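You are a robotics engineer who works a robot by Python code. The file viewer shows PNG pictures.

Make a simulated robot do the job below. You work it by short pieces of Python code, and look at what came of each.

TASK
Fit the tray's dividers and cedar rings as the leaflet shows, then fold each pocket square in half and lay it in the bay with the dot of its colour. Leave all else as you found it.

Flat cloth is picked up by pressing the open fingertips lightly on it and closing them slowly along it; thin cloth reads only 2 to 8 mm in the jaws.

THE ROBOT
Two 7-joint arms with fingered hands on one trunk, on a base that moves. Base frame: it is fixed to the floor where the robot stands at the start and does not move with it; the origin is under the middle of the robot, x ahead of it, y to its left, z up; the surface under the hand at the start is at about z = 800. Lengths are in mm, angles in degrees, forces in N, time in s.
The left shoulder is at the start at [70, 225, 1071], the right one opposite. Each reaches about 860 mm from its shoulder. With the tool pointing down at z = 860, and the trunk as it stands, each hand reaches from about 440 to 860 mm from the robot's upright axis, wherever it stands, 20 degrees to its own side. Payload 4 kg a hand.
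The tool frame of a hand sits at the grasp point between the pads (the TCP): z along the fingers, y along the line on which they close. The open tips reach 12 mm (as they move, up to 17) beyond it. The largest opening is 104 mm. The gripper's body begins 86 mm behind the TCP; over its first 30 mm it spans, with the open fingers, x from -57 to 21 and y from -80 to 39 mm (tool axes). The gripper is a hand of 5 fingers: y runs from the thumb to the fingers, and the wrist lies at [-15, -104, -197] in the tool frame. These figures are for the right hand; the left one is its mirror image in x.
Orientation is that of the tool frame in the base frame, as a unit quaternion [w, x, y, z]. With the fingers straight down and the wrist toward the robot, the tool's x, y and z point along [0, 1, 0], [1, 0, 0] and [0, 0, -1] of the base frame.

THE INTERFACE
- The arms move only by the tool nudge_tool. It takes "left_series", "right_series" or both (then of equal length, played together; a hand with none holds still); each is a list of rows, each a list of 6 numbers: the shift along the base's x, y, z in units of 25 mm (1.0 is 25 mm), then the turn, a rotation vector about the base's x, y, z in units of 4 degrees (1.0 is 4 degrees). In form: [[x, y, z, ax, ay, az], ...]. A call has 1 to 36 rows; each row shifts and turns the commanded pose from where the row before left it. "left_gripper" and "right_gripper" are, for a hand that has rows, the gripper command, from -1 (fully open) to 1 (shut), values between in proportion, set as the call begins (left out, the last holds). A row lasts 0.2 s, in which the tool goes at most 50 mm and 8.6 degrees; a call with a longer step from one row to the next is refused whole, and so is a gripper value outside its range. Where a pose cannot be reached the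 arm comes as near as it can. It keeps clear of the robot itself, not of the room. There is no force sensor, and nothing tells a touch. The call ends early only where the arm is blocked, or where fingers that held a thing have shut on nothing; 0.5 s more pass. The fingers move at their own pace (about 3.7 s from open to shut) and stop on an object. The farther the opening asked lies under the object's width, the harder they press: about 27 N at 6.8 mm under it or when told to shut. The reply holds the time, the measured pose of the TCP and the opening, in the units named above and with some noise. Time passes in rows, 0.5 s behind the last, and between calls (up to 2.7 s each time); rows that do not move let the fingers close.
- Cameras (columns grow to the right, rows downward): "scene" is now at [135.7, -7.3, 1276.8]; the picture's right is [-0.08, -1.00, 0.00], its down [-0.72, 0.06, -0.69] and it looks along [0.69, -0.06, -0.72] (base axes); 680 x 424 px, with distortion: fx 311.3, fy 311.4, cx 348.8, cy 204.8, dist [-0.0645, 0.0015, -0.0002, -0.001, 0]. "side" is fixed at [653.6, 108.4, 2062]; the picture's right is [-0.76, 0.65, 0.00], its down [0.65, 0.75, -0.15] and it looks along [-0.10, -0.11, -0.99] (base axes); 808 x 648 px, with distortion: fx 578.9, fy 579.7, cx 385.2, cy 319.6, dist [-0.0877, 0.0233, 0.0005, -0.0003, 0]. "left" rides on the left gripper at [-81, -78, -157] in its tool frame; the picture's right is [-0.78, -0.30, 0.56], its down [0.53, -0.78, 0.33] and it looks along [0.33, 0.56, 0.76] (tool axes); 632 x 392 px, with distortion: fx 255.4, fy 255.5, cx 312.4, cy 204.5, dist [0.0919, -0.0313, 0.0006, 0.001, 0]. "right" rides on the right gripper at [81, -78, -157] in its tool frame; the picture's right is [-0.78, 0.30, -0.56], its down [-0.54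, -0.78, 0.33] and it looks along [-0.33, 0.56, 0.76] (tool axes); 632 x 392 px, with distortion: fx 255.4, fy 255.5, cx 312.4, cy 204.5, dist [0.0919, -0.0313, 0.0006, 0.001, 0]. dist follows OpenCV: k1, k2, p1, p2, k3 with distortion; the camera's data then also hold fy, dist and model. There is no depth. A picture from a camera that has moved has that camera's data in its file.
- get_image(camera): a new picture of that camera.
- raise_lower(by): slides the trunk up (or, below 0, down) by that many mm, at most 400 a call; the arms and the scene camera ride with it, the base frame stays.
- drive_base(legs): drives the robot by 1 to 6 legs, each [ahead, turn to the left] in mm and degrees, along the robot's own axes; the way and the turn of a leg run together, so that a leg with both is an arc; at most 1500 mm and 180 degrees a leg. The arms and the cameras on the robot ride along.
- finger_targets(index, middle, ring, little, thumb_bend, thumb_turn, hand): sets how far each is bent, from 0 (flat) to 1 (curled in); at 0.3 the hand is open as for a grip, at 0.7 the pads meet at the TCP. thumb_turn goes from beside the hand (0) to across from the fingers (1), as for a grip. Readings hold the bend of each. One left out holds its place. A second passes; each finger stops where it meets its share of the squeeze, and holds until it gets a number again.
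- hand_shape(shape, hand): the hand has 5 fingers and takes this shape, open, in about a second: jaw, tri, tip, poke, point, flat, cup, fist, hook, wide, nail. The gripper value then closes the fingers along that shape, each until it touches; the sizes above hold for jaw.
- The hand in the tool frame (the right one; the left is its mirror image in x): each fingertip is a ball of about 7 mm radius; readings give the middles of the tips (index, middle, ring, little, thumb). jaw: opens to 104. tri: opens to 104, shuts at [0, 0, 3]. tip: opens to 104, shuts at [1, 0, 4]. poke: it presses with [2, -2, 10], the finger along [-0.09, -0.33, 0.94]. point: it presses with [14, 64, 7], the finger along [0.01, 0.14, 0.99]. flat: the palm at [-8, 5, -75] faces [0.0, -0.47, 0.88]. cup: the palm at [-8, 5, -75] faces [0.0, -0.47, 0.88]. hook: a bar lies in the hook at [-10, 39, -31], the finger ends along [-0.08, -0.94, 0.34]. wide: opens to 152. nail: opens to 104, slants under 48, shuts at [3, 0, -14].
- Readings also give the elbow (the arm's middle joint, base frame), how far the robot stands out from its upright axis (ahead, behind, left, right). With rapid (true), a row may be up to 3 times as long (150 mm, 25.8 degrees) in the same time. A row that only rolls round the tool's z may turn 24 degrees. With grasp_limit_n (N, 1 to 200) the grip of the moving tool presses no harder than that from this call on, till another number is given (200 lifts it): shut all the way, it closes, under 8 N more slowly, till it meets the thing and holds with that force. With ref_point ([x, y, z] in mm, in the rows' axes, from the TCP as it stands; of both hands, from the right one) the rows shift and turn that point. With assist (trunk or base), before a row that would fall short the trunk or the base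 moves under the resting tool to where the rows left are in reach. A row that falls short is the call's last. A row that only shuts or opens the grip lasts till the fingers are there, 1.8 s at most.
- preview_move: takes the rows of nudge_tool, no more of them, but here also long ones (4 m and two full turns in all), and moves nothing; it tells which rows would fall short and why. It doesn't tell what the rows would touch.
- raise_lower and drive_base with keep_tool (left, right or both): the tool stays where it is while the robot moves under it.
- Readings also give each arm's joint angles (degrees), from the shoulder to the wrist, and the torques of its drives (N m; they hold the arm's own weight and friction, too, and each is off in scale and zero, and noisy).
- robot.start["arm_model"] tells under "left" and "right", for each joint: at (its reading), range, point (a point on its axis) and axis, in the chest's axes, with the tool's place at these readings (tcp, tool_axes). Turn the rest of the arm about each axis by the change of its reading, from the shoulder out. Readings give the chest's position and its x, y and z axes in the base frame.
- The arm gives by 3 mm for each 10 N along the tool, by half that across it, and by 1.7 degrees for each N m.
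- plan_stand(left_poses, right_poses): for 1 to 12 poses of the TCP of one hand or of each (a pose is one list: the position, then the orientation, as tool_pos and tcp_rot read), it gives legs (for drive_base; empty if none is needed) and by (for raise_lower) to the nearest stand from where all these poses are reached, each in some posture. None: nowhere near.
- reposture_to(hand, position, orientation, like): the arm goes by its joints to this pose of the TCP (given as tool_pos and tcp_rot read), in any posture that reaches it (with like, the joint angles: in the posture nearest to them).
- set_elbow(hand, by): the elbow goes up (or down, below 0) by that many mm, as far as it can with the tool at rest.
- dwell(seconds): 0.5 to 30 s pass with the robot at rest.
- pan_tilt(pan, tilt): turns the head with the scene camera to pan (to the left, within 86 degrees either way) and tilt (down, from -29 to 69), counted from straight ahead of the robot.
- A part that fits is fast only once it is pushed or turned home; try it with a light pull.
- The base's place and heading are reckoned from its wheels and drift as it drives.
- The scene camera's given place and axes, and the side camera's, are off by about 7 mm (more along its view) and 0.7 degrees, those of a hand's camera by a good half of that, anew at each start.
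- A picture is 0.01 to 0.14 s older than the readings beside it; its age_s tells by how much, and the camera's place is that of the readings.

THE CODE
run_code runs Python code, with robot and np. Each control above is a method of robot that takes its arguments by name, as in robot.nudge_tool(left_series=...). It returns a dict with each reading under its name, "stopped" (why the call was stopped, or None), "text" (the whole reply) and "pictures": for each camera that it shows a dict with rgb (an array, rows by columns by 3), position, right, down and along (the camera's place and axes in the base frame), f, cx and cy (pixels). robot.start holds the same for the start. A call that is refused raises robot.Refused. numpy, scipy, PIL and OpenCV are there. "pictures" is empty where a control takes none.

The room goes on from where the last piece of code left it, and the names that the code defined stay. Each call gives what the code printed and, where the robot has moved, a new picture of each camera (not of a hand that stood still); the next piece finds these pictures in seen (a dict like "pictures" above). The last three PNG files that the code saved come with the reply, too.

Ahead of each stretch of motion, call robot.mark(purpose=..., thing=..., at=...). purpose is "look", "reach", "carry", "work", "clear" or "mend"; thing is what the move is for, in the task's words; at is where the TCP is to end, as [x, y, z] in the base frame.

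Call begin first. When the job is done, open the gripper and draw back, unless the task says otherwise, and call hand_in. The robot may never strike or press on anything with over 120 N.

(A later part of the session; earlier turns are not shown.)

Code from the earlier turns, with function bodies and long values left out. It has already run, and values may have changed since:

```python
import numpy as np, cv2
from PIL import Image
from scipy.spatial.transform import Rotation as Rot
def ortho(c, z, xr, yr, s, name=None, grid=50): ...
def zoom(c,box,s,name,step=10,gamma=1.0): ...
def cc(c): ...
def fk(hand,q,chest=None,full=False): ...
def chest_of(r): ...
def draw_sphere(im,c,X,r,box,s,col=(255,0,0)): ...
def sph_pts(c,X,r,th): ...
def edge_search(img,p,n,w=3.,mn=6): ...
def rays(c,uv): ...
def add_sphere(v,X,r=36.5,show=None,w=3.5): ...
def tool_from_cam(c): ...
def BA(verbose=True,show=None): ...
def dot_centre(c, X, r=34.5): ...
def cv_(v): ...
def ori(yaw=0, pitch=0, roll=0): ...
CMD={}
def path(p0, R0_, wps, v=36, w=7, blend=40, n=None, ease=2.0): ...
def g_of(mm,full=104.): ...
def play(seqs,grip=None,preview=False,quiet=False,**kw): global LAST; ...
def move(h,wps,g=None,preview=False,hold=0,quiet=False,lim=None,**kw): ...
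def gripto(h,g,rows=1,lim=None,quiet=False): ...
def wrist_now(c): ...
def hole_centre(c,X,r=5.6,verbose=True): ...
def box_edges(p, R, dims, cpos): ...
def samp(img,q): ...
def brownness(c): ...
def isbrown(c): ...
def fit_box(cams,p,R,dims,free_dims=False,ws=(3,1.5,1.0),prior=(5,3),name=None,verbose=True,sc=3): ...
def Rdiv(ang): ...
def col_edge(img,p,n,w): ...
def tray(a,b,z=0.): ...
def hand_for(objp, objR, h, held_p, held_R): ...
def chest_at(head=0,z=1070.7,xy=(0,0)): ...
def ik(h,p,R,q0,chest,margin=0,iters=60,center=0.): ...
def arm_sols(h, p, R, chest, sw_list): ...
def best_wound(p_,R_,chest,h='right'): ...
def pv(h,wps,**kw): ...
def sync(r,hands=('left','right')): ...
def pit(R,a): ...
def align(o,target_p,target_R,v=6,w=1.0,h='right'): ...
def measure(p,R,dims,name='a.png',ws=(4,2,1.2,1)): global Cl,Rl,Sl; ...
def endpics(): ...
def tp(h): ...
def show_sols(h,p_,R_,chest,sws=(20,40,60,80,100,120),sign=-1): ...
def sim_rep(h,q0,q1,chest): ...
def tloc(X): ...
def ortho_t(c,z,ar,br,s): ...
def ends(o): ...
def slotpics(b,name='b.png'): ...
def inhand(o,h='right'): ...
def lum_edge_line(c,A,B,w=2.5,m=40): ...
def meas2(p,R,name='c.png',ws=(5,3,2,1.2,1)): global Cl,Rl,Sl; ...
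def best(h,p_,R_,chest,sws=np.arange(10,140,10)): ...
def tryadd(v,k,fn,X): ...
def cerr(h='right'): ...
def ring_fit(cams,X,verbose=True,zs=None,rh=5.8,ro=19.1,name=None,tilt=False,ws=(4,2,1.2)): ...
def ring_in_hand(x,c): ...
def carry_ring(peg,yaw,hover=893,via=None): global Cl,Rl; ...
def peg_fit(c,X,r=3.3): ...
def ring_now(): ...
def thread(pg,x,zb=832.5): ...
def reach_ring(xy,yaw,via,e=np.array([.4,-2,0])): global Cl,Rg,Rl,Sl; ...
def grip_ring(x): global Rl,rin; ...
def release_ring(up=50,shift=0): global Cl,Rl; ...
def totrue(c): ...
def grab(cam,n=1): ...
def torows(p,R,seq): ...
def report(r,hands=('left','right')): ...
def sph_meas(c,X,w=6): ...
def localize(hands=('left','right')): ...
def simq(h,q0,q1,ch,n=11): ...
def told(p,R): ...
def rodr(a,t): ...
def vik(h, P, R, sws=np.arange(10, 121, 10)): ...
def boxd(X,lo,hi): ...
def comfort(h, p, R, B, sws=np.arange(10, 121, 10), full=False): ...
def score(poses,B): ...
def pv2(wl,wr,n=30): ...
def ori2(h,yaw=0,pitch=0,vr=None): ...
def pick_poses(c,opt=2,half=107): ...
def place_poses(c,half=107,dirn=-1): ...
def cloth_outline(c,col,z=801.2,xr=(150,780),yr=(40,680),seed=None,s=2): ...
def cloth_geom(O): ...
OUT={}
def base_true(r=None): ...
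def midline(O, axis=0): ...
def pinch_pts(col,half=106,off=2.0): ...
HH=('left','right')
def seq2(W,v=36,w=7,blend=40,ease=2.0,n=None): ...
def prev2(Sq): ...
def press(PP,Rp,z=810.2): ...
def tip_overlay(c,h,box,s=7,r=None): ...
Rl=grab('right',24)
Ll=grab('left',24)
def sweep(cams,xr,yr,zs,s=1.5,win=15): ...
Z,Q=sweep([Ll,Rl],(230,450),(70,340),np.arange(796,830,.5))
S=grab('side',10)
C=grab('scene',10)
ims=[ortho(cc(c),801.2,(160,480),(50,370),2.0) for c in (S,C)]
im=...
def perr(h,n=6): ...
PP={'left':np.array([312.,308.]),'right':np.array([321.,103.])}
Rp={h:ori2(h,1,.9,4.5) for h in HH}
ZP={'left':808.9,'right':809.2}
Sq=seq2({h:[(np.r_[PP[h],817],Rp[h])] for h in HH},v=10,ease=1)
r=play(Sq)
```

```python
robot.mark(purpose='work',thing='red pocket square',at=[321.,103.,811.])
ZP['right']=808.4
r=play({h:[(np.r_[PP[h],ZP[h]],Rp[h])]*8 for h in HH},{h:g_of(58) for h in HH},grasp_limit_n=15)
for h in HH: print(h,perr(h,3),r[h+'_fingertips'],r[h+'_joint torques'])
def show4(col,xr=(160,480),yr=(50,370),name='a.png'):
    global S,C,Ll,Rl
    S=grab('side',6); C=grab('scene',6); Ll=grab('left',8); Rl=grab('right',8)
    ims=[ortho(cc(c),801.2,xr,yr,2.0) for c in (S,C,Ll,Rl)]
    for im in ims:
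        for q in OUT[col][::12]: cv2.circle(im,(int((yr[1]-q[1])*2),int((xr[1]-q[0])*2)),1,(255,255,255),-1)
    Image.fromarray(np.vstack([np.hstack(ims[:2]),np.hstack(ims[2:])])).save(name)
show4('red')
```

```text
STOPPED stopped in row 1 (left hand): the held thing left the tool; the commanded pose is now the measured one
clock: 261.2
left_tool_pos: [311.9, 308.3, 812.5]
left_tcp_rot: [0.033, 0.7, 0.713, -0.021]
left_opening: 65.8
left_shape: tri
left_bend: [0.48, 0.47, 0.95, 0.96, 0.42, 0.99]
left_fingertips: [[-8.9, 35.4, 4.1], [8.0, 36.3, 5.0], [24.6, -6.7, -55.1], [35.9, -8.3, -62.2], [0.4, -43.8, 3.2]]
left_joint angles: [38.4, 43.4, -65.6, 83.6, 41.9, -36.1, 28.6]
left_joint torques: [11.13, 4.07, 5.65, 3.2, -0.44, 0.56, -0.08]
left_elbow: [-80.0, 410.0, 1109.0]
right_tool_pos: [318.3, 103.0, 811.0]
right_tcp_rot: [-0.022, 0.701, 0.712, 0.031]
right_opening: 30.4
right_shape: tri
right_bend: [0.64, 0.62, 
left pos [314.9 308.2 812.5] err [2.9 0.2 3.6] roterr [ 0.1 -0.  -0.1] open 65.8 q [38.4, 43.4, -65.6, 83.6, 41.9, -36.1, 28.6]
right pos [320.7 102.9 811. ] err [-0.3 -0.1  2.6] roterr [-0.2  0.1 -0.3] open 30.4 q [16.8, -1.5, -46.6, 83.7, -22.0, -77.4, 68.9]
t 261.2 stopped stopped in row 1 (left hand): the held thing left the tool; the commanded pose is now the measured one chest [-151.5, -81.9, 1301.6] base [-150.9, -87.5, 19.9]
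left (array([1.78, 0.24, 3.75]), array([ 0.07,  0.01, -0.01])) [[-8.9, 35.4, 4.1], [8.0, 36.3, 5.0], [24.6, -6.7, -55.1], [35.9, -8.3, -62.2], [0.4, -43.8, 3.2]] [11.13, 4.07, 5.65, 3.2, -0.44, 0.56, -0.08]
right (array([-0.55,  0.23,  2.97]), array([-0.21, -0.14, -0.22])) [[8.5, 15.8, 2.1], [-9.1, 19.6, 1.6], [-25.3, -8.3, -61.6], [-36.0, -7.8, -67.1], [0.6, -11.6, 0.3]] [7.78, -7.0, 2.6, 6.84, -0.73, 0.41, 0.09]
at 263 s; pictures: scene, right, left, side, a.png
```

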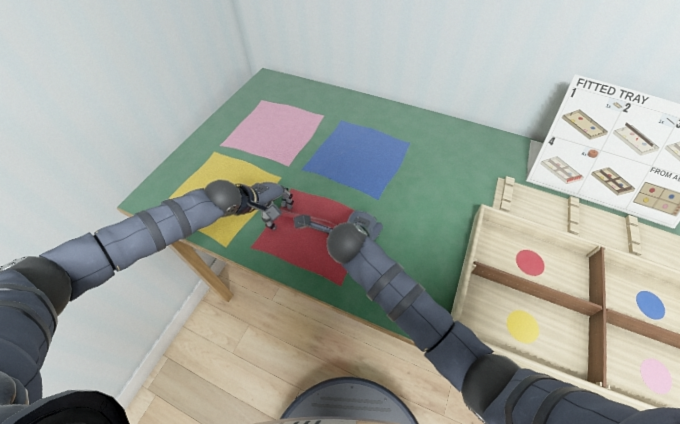

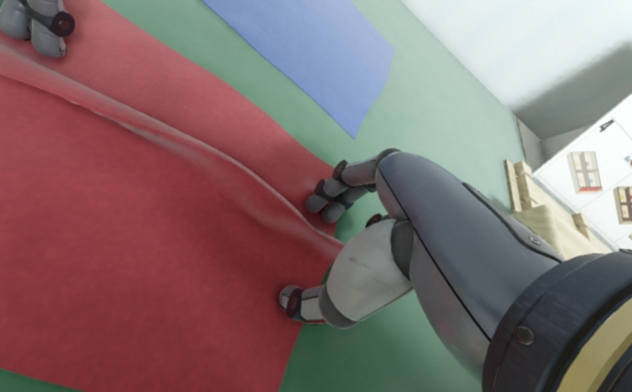

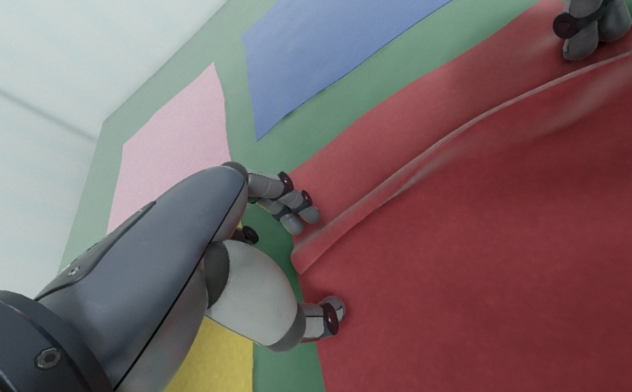

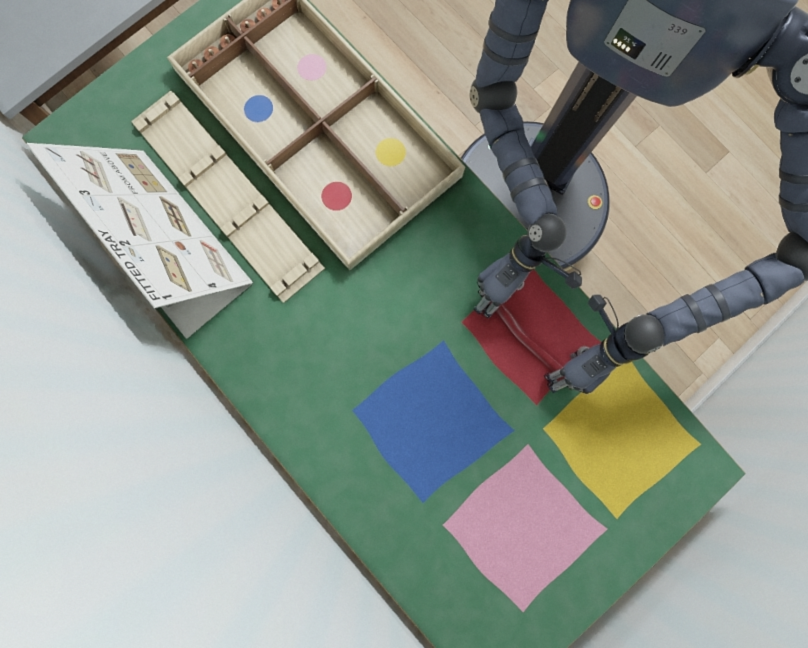

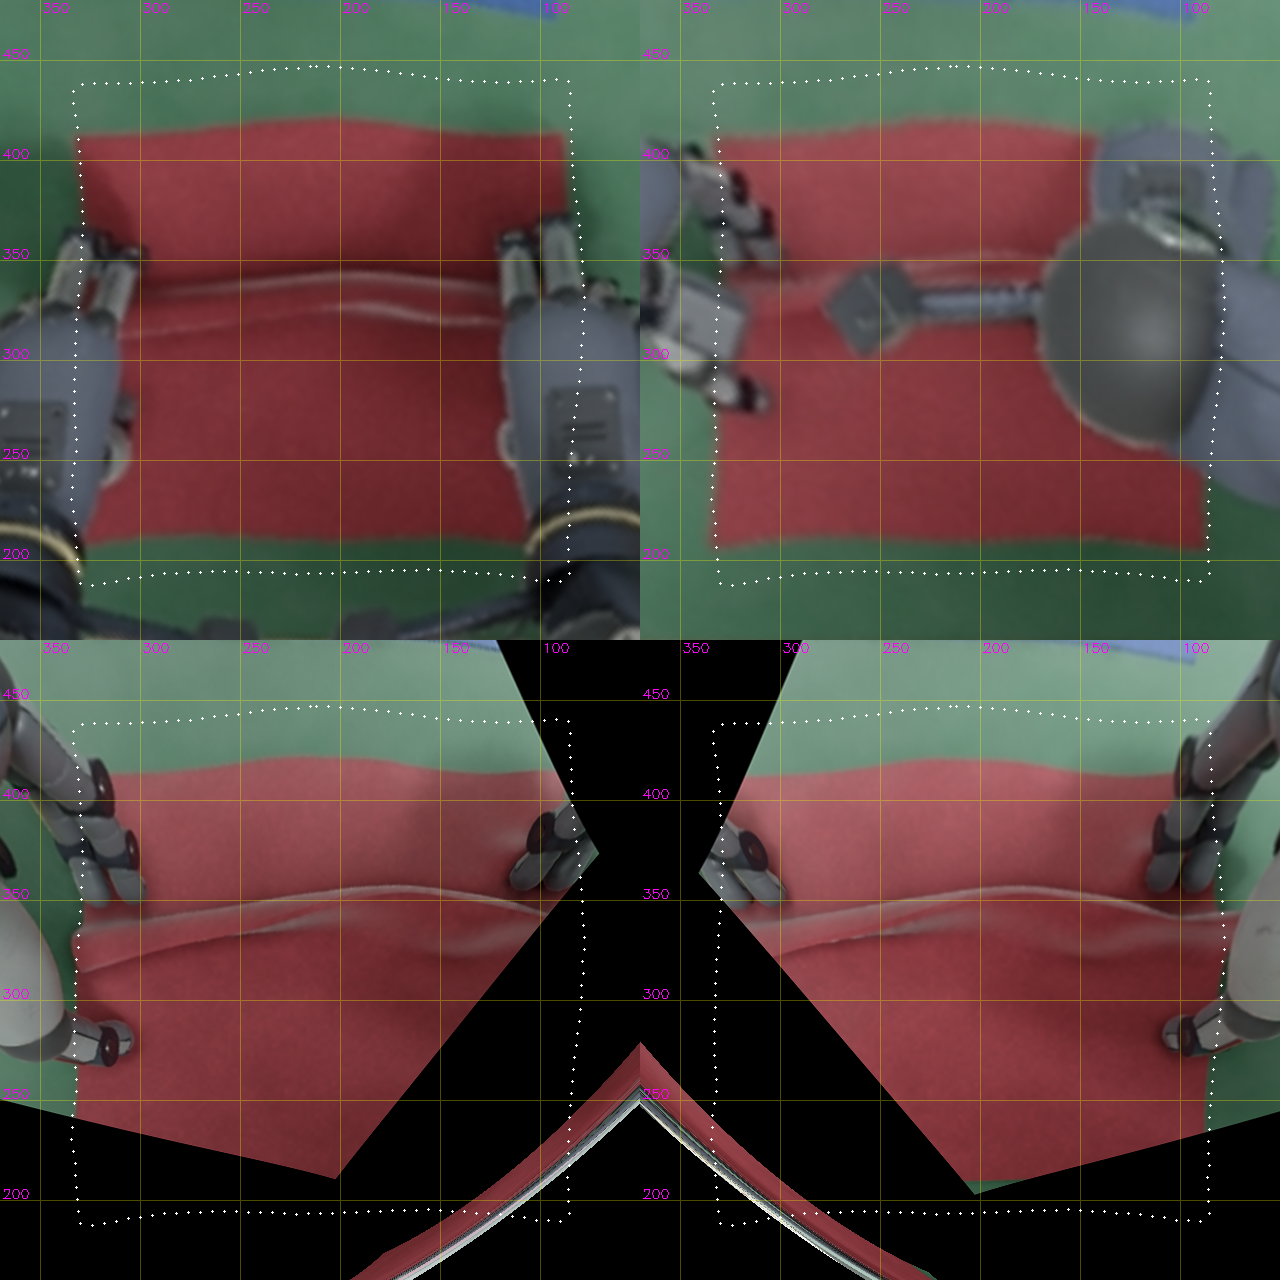

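```python
r=robot.dwell(seconds=.5); LAST=r
for h in HH: print(h,r[h+'_opening'],r[h+'_fingertips'],r[h+'_bend'],r[h+'_tool_pos'])
Rl=grab('right',16); Ll=grab('left',16)
Z,Q=sweep([Ll,Rl],(230,450),(70,340),np.arange(796,835,.5),win=9)
im=cv2.applyColorMap(np.clip((Z-796)/30*255,0,255).astype(np.uint8),cv2.COLORMAP_TURBO)[...,::-1].copy(); im[Q<.3]=0
Image.fromarray(cv2.resize(im,None,fx=2.5,fy=2.5,interpolation=cv2.INTER_NEAREST)).save('a.png')
for y in (140,170,200,230,260,280):
    j=int((340-y)*1.5); print(y,[int(round(Z[int((450-x)*1.5),j]-800)) if Q[int((450-x)*1.5),j]>.3 else None for x in range(290,371,4)])
Image.fromarray(np.hstack([tip_overlay(Ll,'left',(260,170,380,330),6),tip_overlay(Rl,'right',(250,160,370,320),6)])).save('b.png')
```

```text
left 56.4 [[-8.9, 35.4, 4.1], [9.6, 36.2, 4.2], [24.6, -6.7, -55.1], [35.9, -8.3, -62.2], [0.0, -35.6, 2.5]] [0.48, 0.48, 0.95, 0.96, 0.49, 1.0] [311.3, 308.5, 812.4]
right 58.0 [[7.9, 35.9, 4.2], [-8.5, 35.4, 3.7], [-26.0, -6.8, -55.9], [-37.5, -8.2, -62.1], [-0.8, -37.6, 3.2]] [0.48, 0.48, 0.95, 0.96, 0.49, 1.0] [318.0, 103.3, 811.7]
140 [16, 14, 12, None, -2, -2, 0, 2, 9, 34, 32, 30, 27, 24, 22, 18, 13, 6, 3, 1, 0]
170 [-2, -2, -2, -2, -2, -1, -1, 0, 2, 4, 34, 34, 34, 32, 28, -2, -4, -4, -4, -1, -4]
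200 [-2, -2, -2, -2, -2, -2, -2, -1, 0, 2, 3, 10, 6, 12, 10, 10, 10, 8, 4, 0, -1]
230 [-3, -4, -3, -3, -2, -2, -2, -2, 0, 0, -1, -4, -4, 9, 6, 6, 5, 3, 0, -2, -2]
260 [-2, -2, -3, -2, -2, -2, -2, -2, 3, 0, 0, 0, 7, 6, 6, 4, 1, -2, -2, -2, -3]
280 [None, 16, 16, 14, 22, -4, 12, 8, 8, 7, 6, 4, 2, 0, 0, -2, -2, -2, -2, -2, -2]
left 0 [350.  299.8 809.7]
left 4 [278.8 307.6 809.6]
right 0 [356.5 111.8 808.4]
right 4 [283.1 102.  807.5]
at 263 s; pictures: scene, side, a.png, b.png
```

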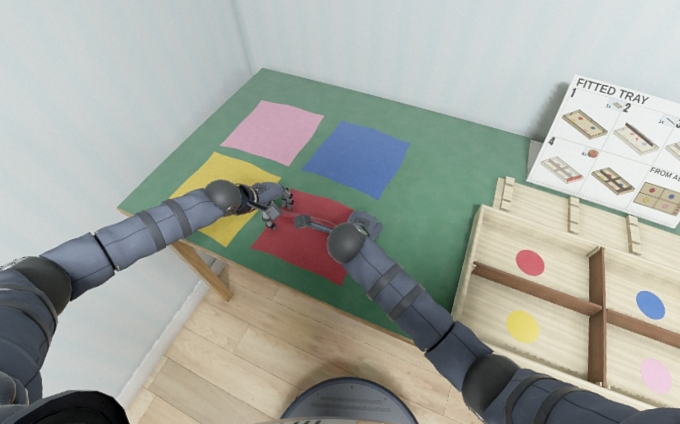

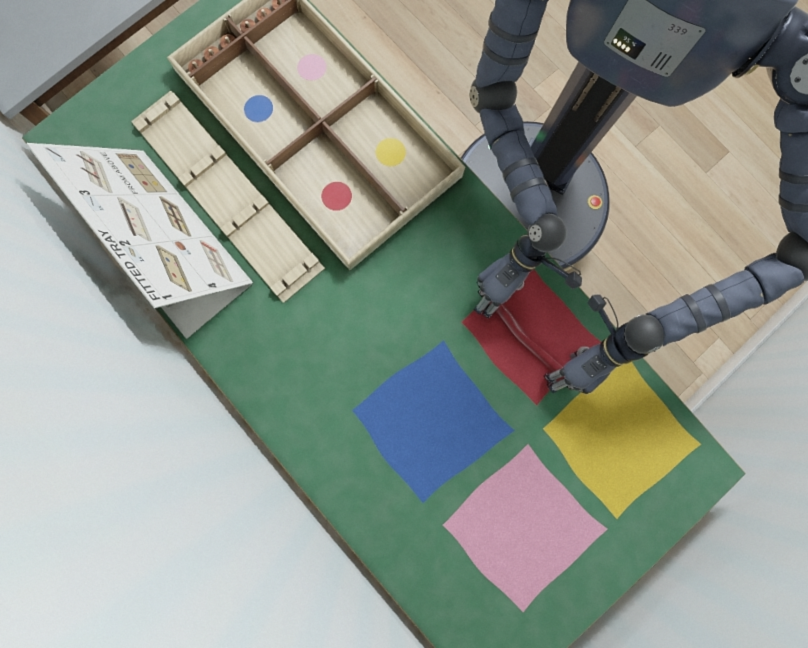

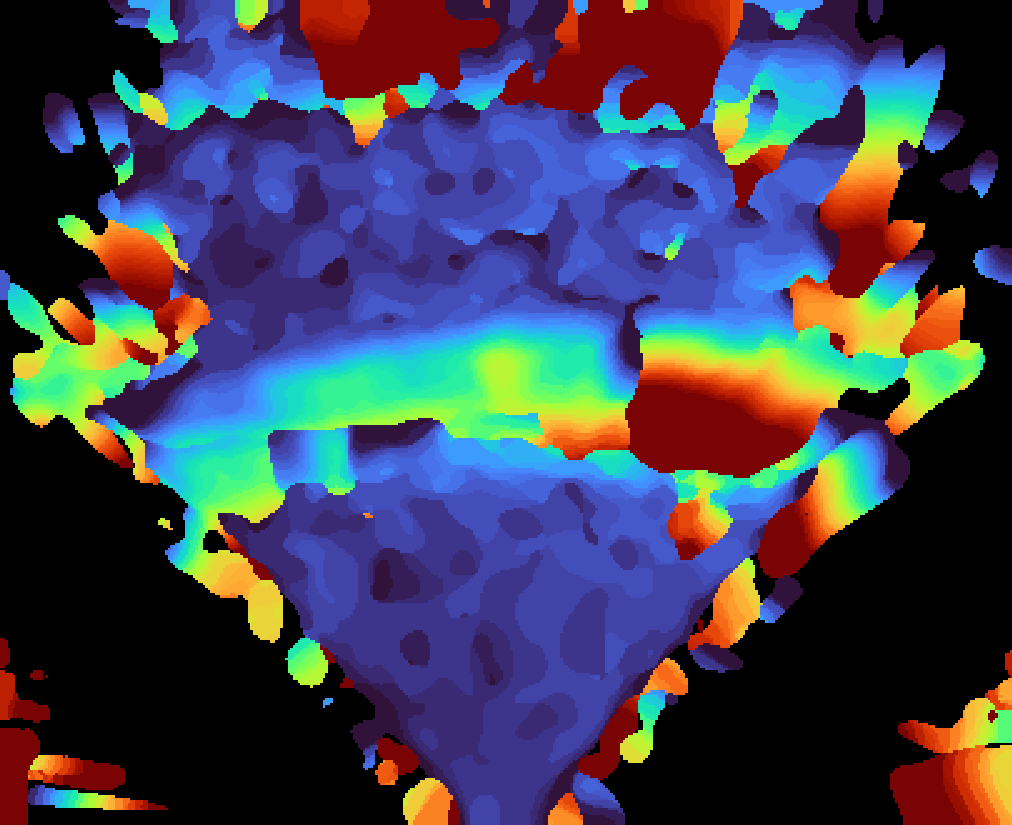

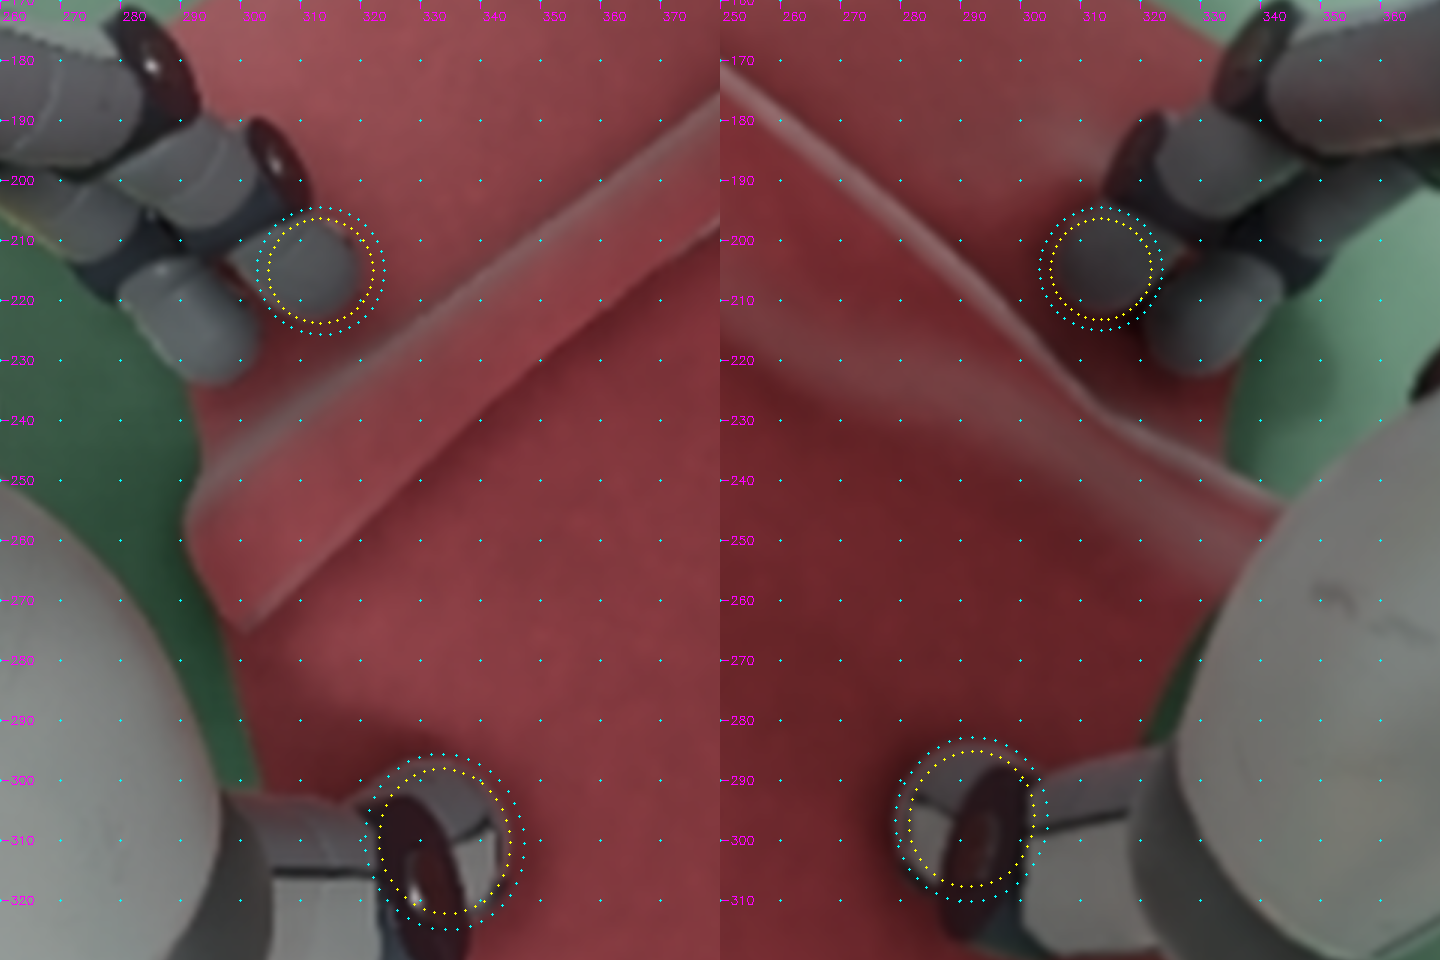

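```python
sync(None)
PP={'left':np.array([312.5,308.]),'right':np.array([312.5,103.])}
Rp={'left':ori2('left',1,.6,4.5),'right':ori2('right',1,.2,4.5)}; ZP={'left':809.3,'right':808.6}
robot.mark(purpose='work',thing='red pocket square',at=[312.5,103.,811.])
Sq={}
for h in HH:
    p0=CMD[h][0]
    Sq[h]=[(np.r_[p0[:2],815.5],Rp[h]),(np.r_[(p0[:2]+PP[h])/2,816],Rp[h]),(np.r_[PP[h],816],Rp[h]),(np.r_[PP[h],815],Rp[h]),(np.r_[PP[h],812],Rp[h]),(np.r_[PP[h],ZP[h]],Rp[h])]
r=play(Sq,{h:g_of(46) for h in HH},grasp_limit_n=200)
for h in HH: print(h,perr(h,3),r[h+'_fingertips'],r[h+'_joint torques'])
show4('red')
```

```text
left pos [312.4 308.2 812.3] err [-0.1  0.2  3. ] roterr [ 0.1 -0.2 -0.1] open 46.0 q [38.2, 43.5, -65.5, 83.6, 41.9, -36.2, 28.5]
right pos [312.6 103.1 811.7] err [0.1 0.1 3.1] roterr [ 0.2 -0.2 -0.3] open 45.3 q [16.0, -1.7, -46.6, 84.6, -22.2, -77.7, 69.0]
t 265.2 stopped None chest [-152.9, -82.6, 1301.9] base [-150.9, -87.5, 19.9]
left (array([-0.16,  0.04,  3.21]), array([ 0.1 , -0.27,  0.  ])) [[-9.0, 29.8, 3.4], [9.0, 30.4, 3.3], [24.6, -6.7, -55.1], [35.9, -8.3, -62.2], [-0.6, -30.6, 2.7]] [9.65, 3.45, 4.35, 2.74, -0.34, 0.31, -0.16]
right (array([0.2 , 0.19, 2.71]), array([ 0.14, -0.3 , -0.24])) [[9.2, 29.7, 3.9], [-8.1, 29.7, 3.2], [-24.7, -7.4, -55.7], [-36.2, -8.3, -61.7], [-0.1, -30.3, 3.0]] [5.53, -5.49, 2.97, 5.54, 0.03, -0.05, -0.08]
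at 265 s; pictures: scene, right, left, side, a.png
```

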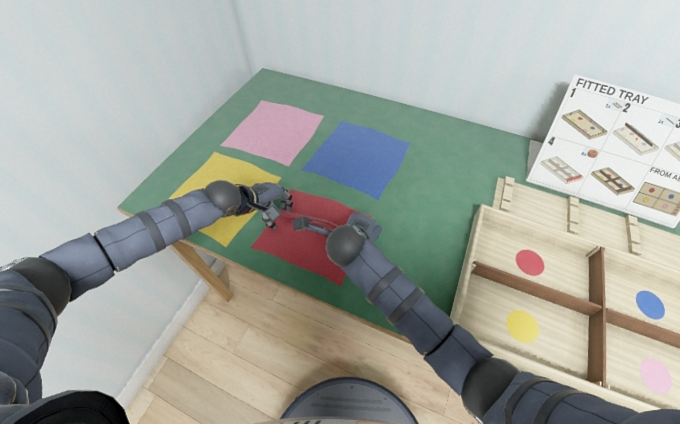

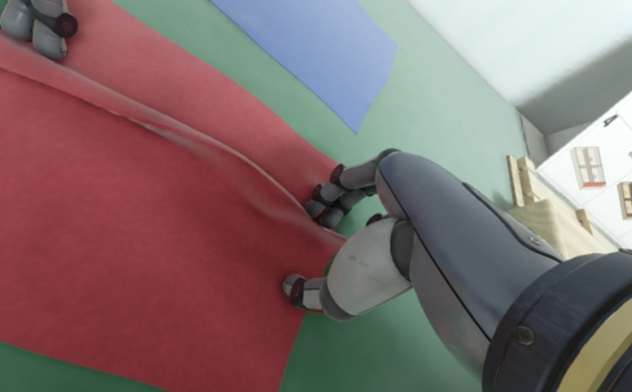

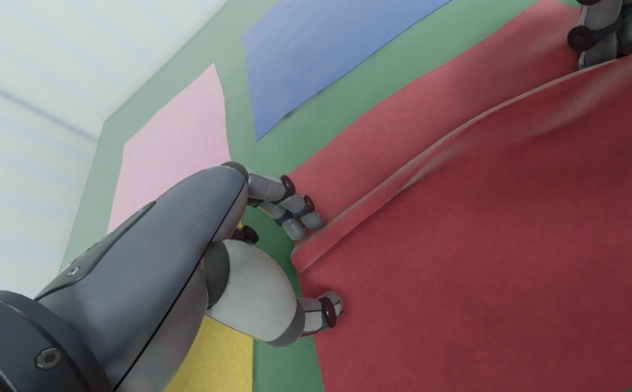

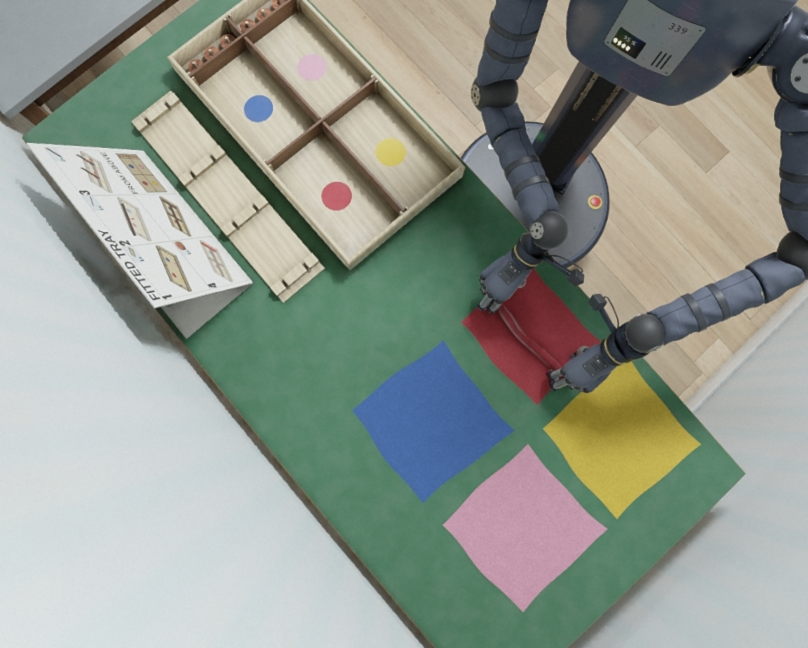

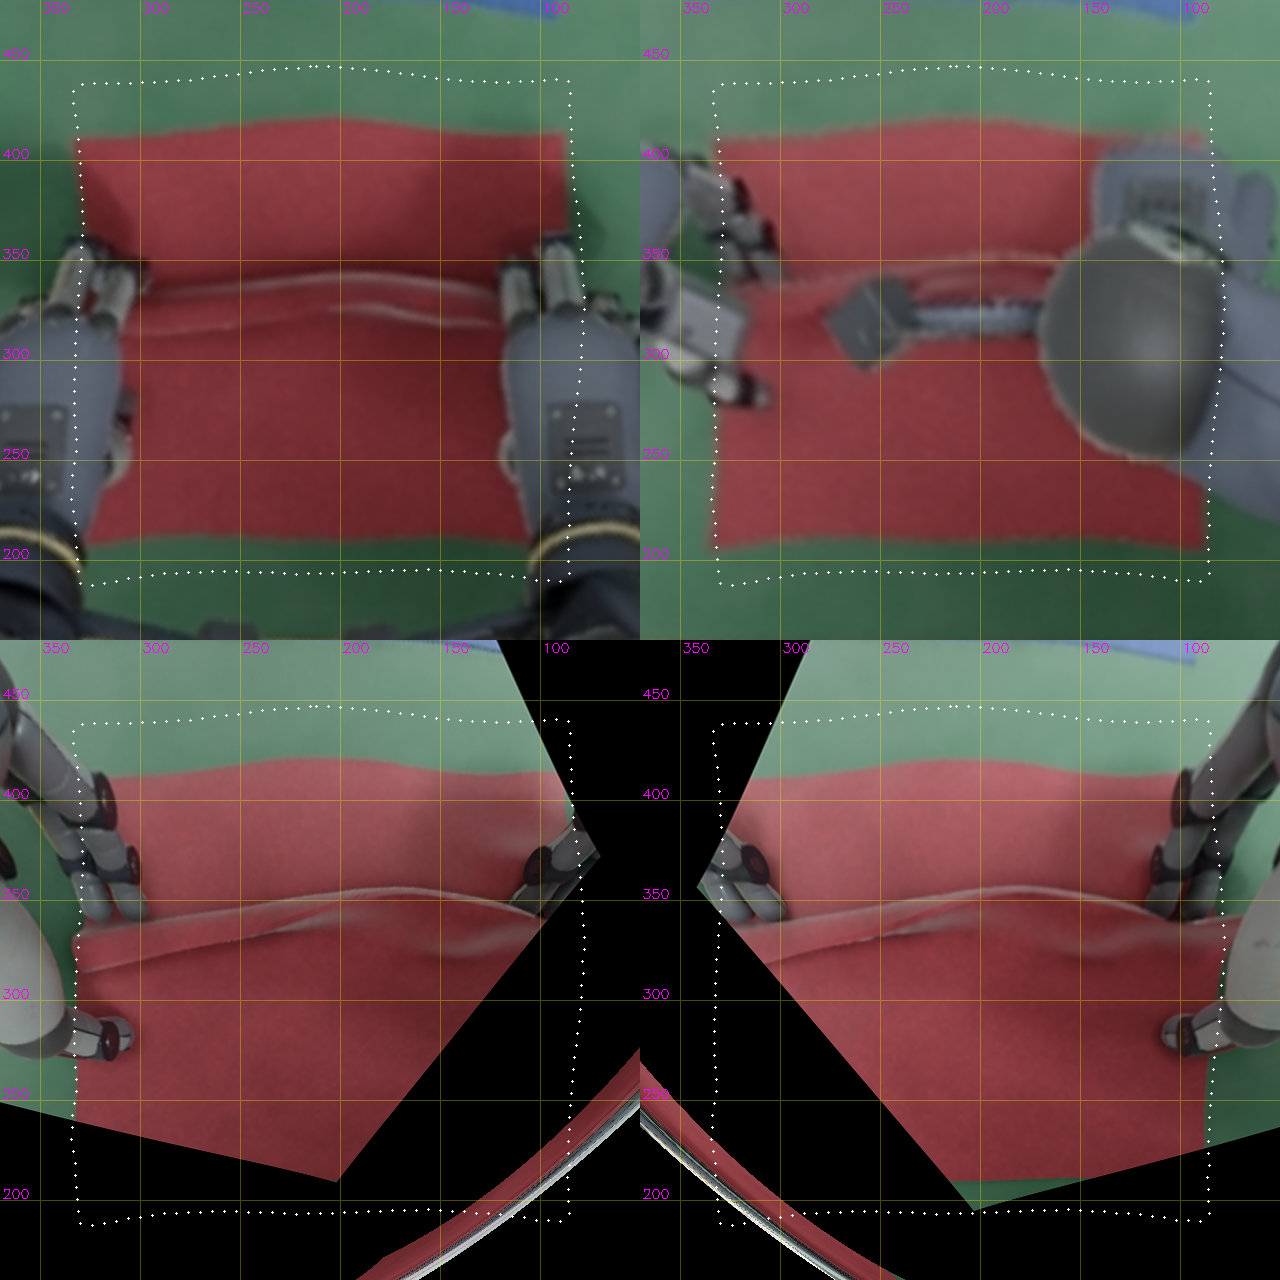

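```python
Rp={'left':ori2('left',1,1.0,4.5),'right':ori2('right',1,.7,4.5)}; ZP={'left':809.6,'right':808.9}
r=play({h:[(np.r_[PP[h],ZP[h]],Rp[h])]*11 for h in HH},{h:1 for h in HH})
for h in HH: print(h,perr(h,3),r[h+'_fingertips'],r[h+'_joint torques'])
show4('red')
Image.fromarray(np.hstack([zoom(Ll,(250,170,400,320),5),zoom(Rl,(230,170,380,320),5)])).save('b.png')
```

```text
left pos [316.7 308.5 814.2] err [4.2 0.5 4.6] roterr [ 0.1 -0.7 -0.2] open 12.2 q [38.1, 43.4, -65.2, 83.5, 41.4, -35.5, 28.7]
right pos [312.4 103.4 809.9] err [-0.1  0.4  1. ] roterr [0.2 0.2 0.2] open 6.7 q [15.9, -1.4, -46.8, 84.6, -22.1, -77.2, 68.8]
t 267.9 stopped None chest [-152.1, -82.4, 1301.8] base [-150.9, -87.5, 19.9]
left (array([-0.19,  0.21,  2.68]), array([ 0.06, -0.09,  0.02])) [[-9.1, -0.5, 2.5], [8.1, 7.7, 5.2], [24.6, -6.7, -55.1], [35.9, -8.3, -62.2], [-0.6, -30.6, 2.7]] [6.22, 4.37, 1.8, 2.16, 0.27, -1.13, -0.18]
right (array([-0.53,  0.49,  1.38]), array([0.21, 0.02, 0.33])) [[6.4, -7.2, 0.4], [-8.8, 14.7, 1.6], [-25.4, -5.7, -63.2], [-36.0, -7.7, -68.0], [-2.2, 3.6, -4.5]] [6.03, -4.66, 3.58, 6.34, -0.55, -0.04, -0.04]
at 269 s; pictures: scene, right, left, side, a.png, b.png
```

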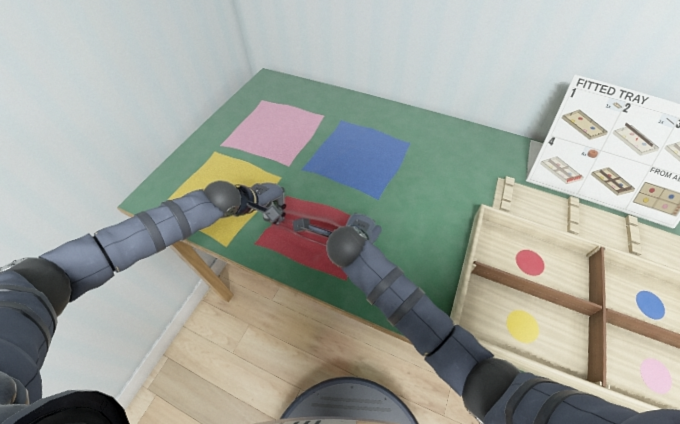

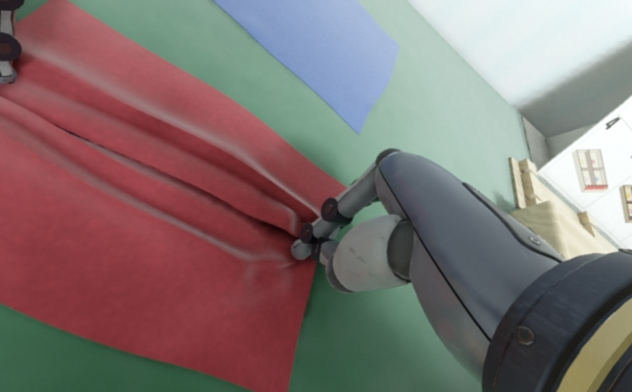

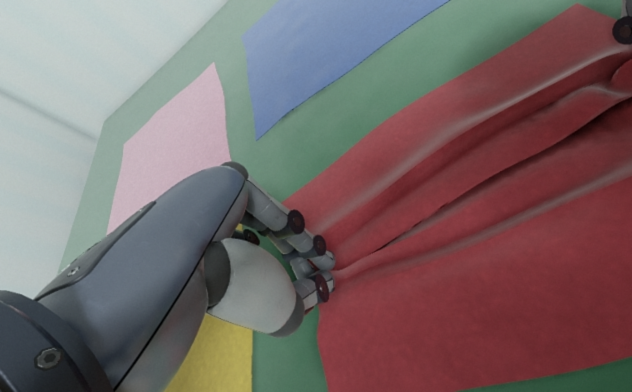

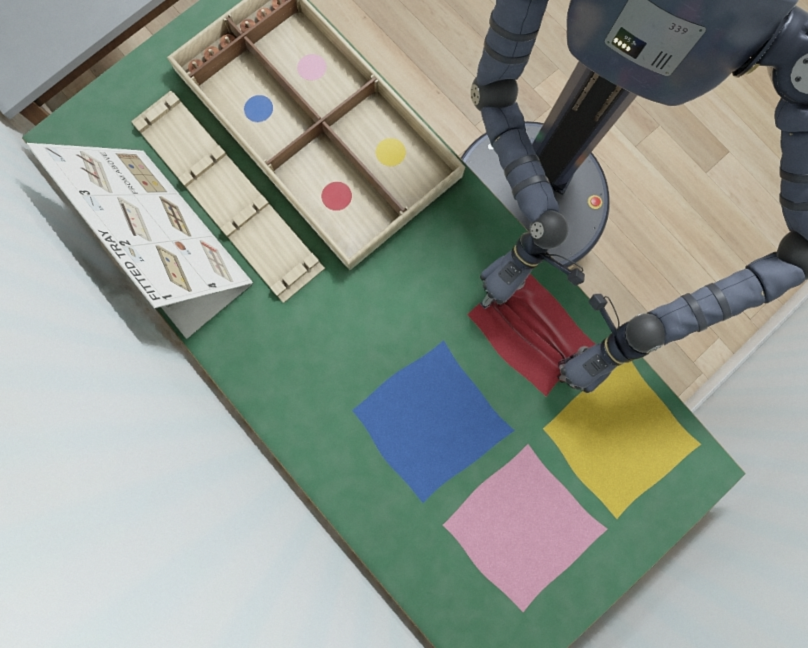

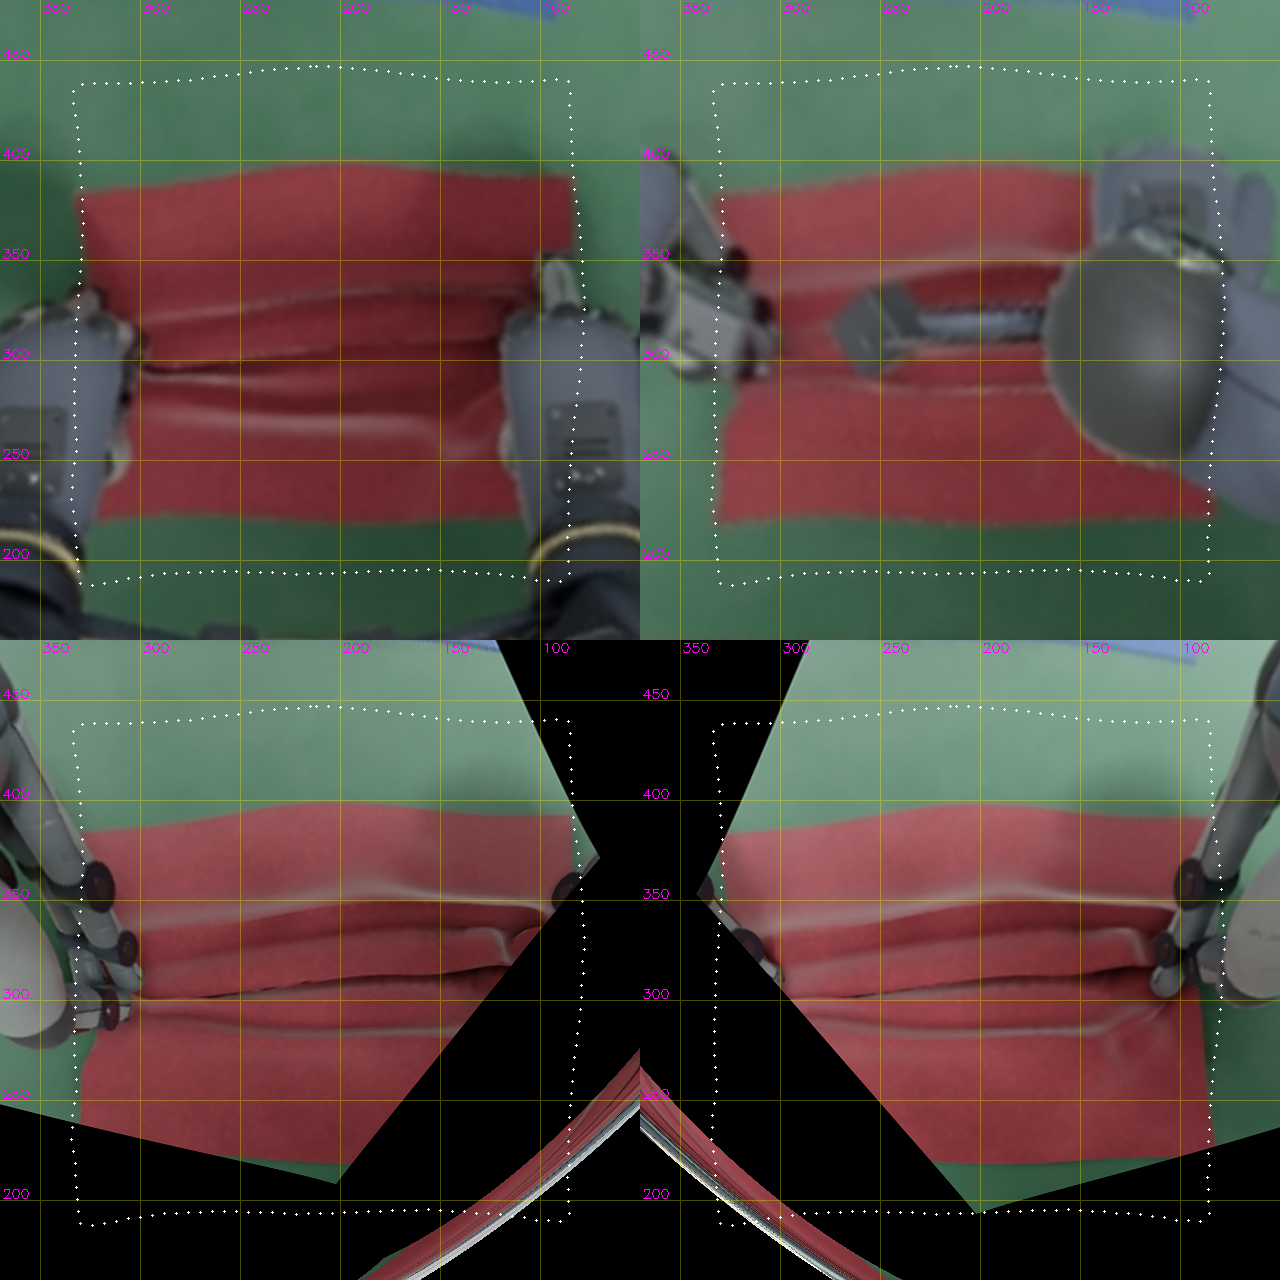

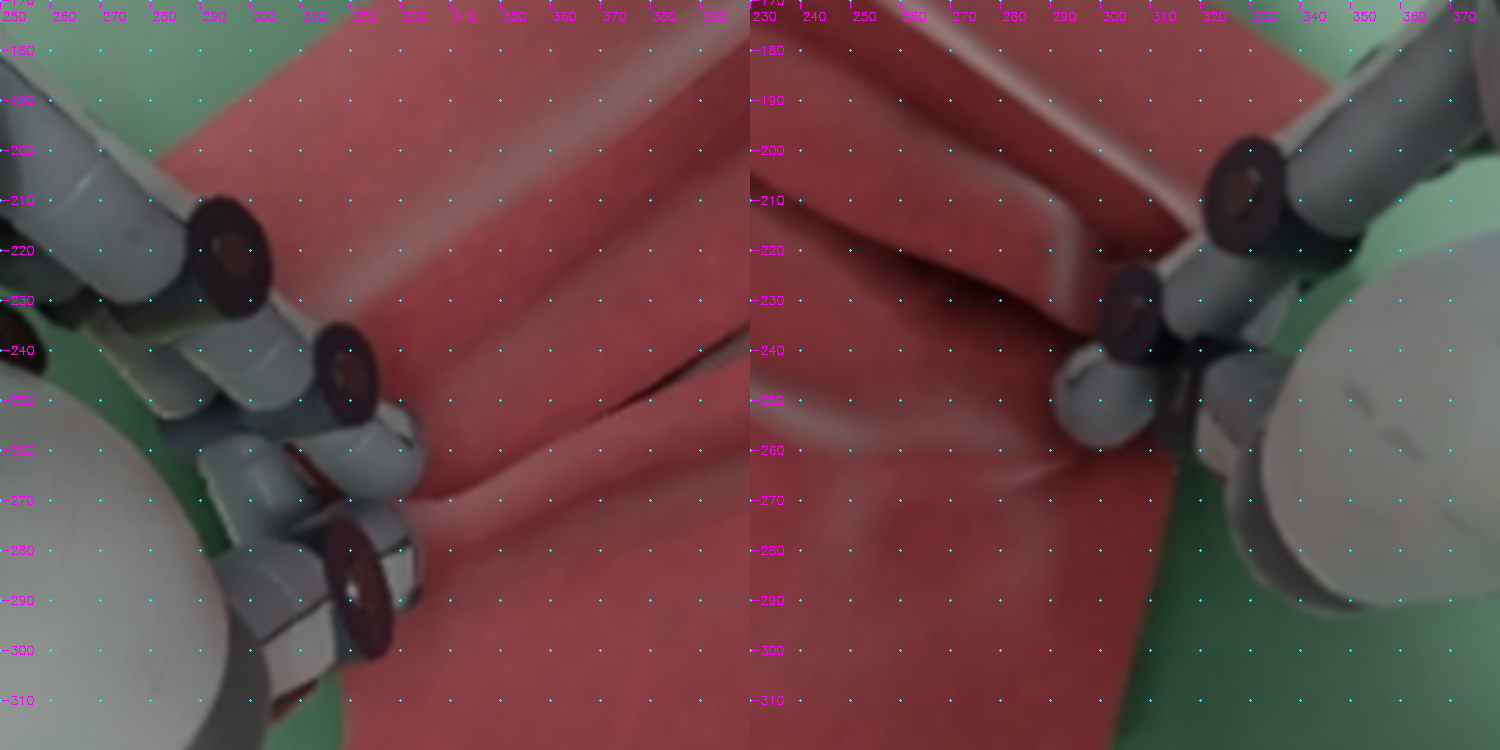

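```python
r=play(seq2({h:[(np.r_[PP[h],845],None)] for h in HH},v=6,ease=1.5))
for h in HH: print(h,r[h+'_fingertips'],r[h+'_bend'])
Rl=grab('right',8); Ll=grab('left',8)
Image.fromarray(np.hstack([zoom(Ll,(250,170,400,320),5),zoom(Rl,(230,170,380,320),5)])).save('b.png')
```

```text
left pos [312.4 308.2 844.4] err [-0.1  0.2 -0.6] roterr [ 0.1  0.1 -0.1] open 0.0 q [39.5, 46.0, -64.2, 89.1, 42.8, -40.3, 29.7]
right pos [313.  103.4 844.6] err [ 0.5  0.4 -0.4] roterr [0.2 0.3 0.2] open 2.8 q [16.5, -1.8, -45.8, 90.1, -21.3, -82.7, 65.6]
t 270.7 stopped None chest [-151.8, -81.8, 1301.7] base [-150.9, -87.6, 19.9]
left [[-8.4, 2.6, 3.7], [10.3, -10.8, -1.9], [26.0, -4.1, -65.3], [36.8, -5.0, -71.8], [-2.5, -8.6, -0.5]] [0.7, 0.76, 1.0, 1.0, 0.65, 1.0]
right [[6.4, -6.3, 1.7], [-9.9, 14.3, 2.0], [-25.0, -3.9, -65.5], [-36.6, -6.1, -70.1], [-2.2, 4.7, -3.3]] [0.73, 0.65, 1.0, 1.0, 0.73, 1.0]
at 272 s; pictures: scene, right, left, side, b.png
```

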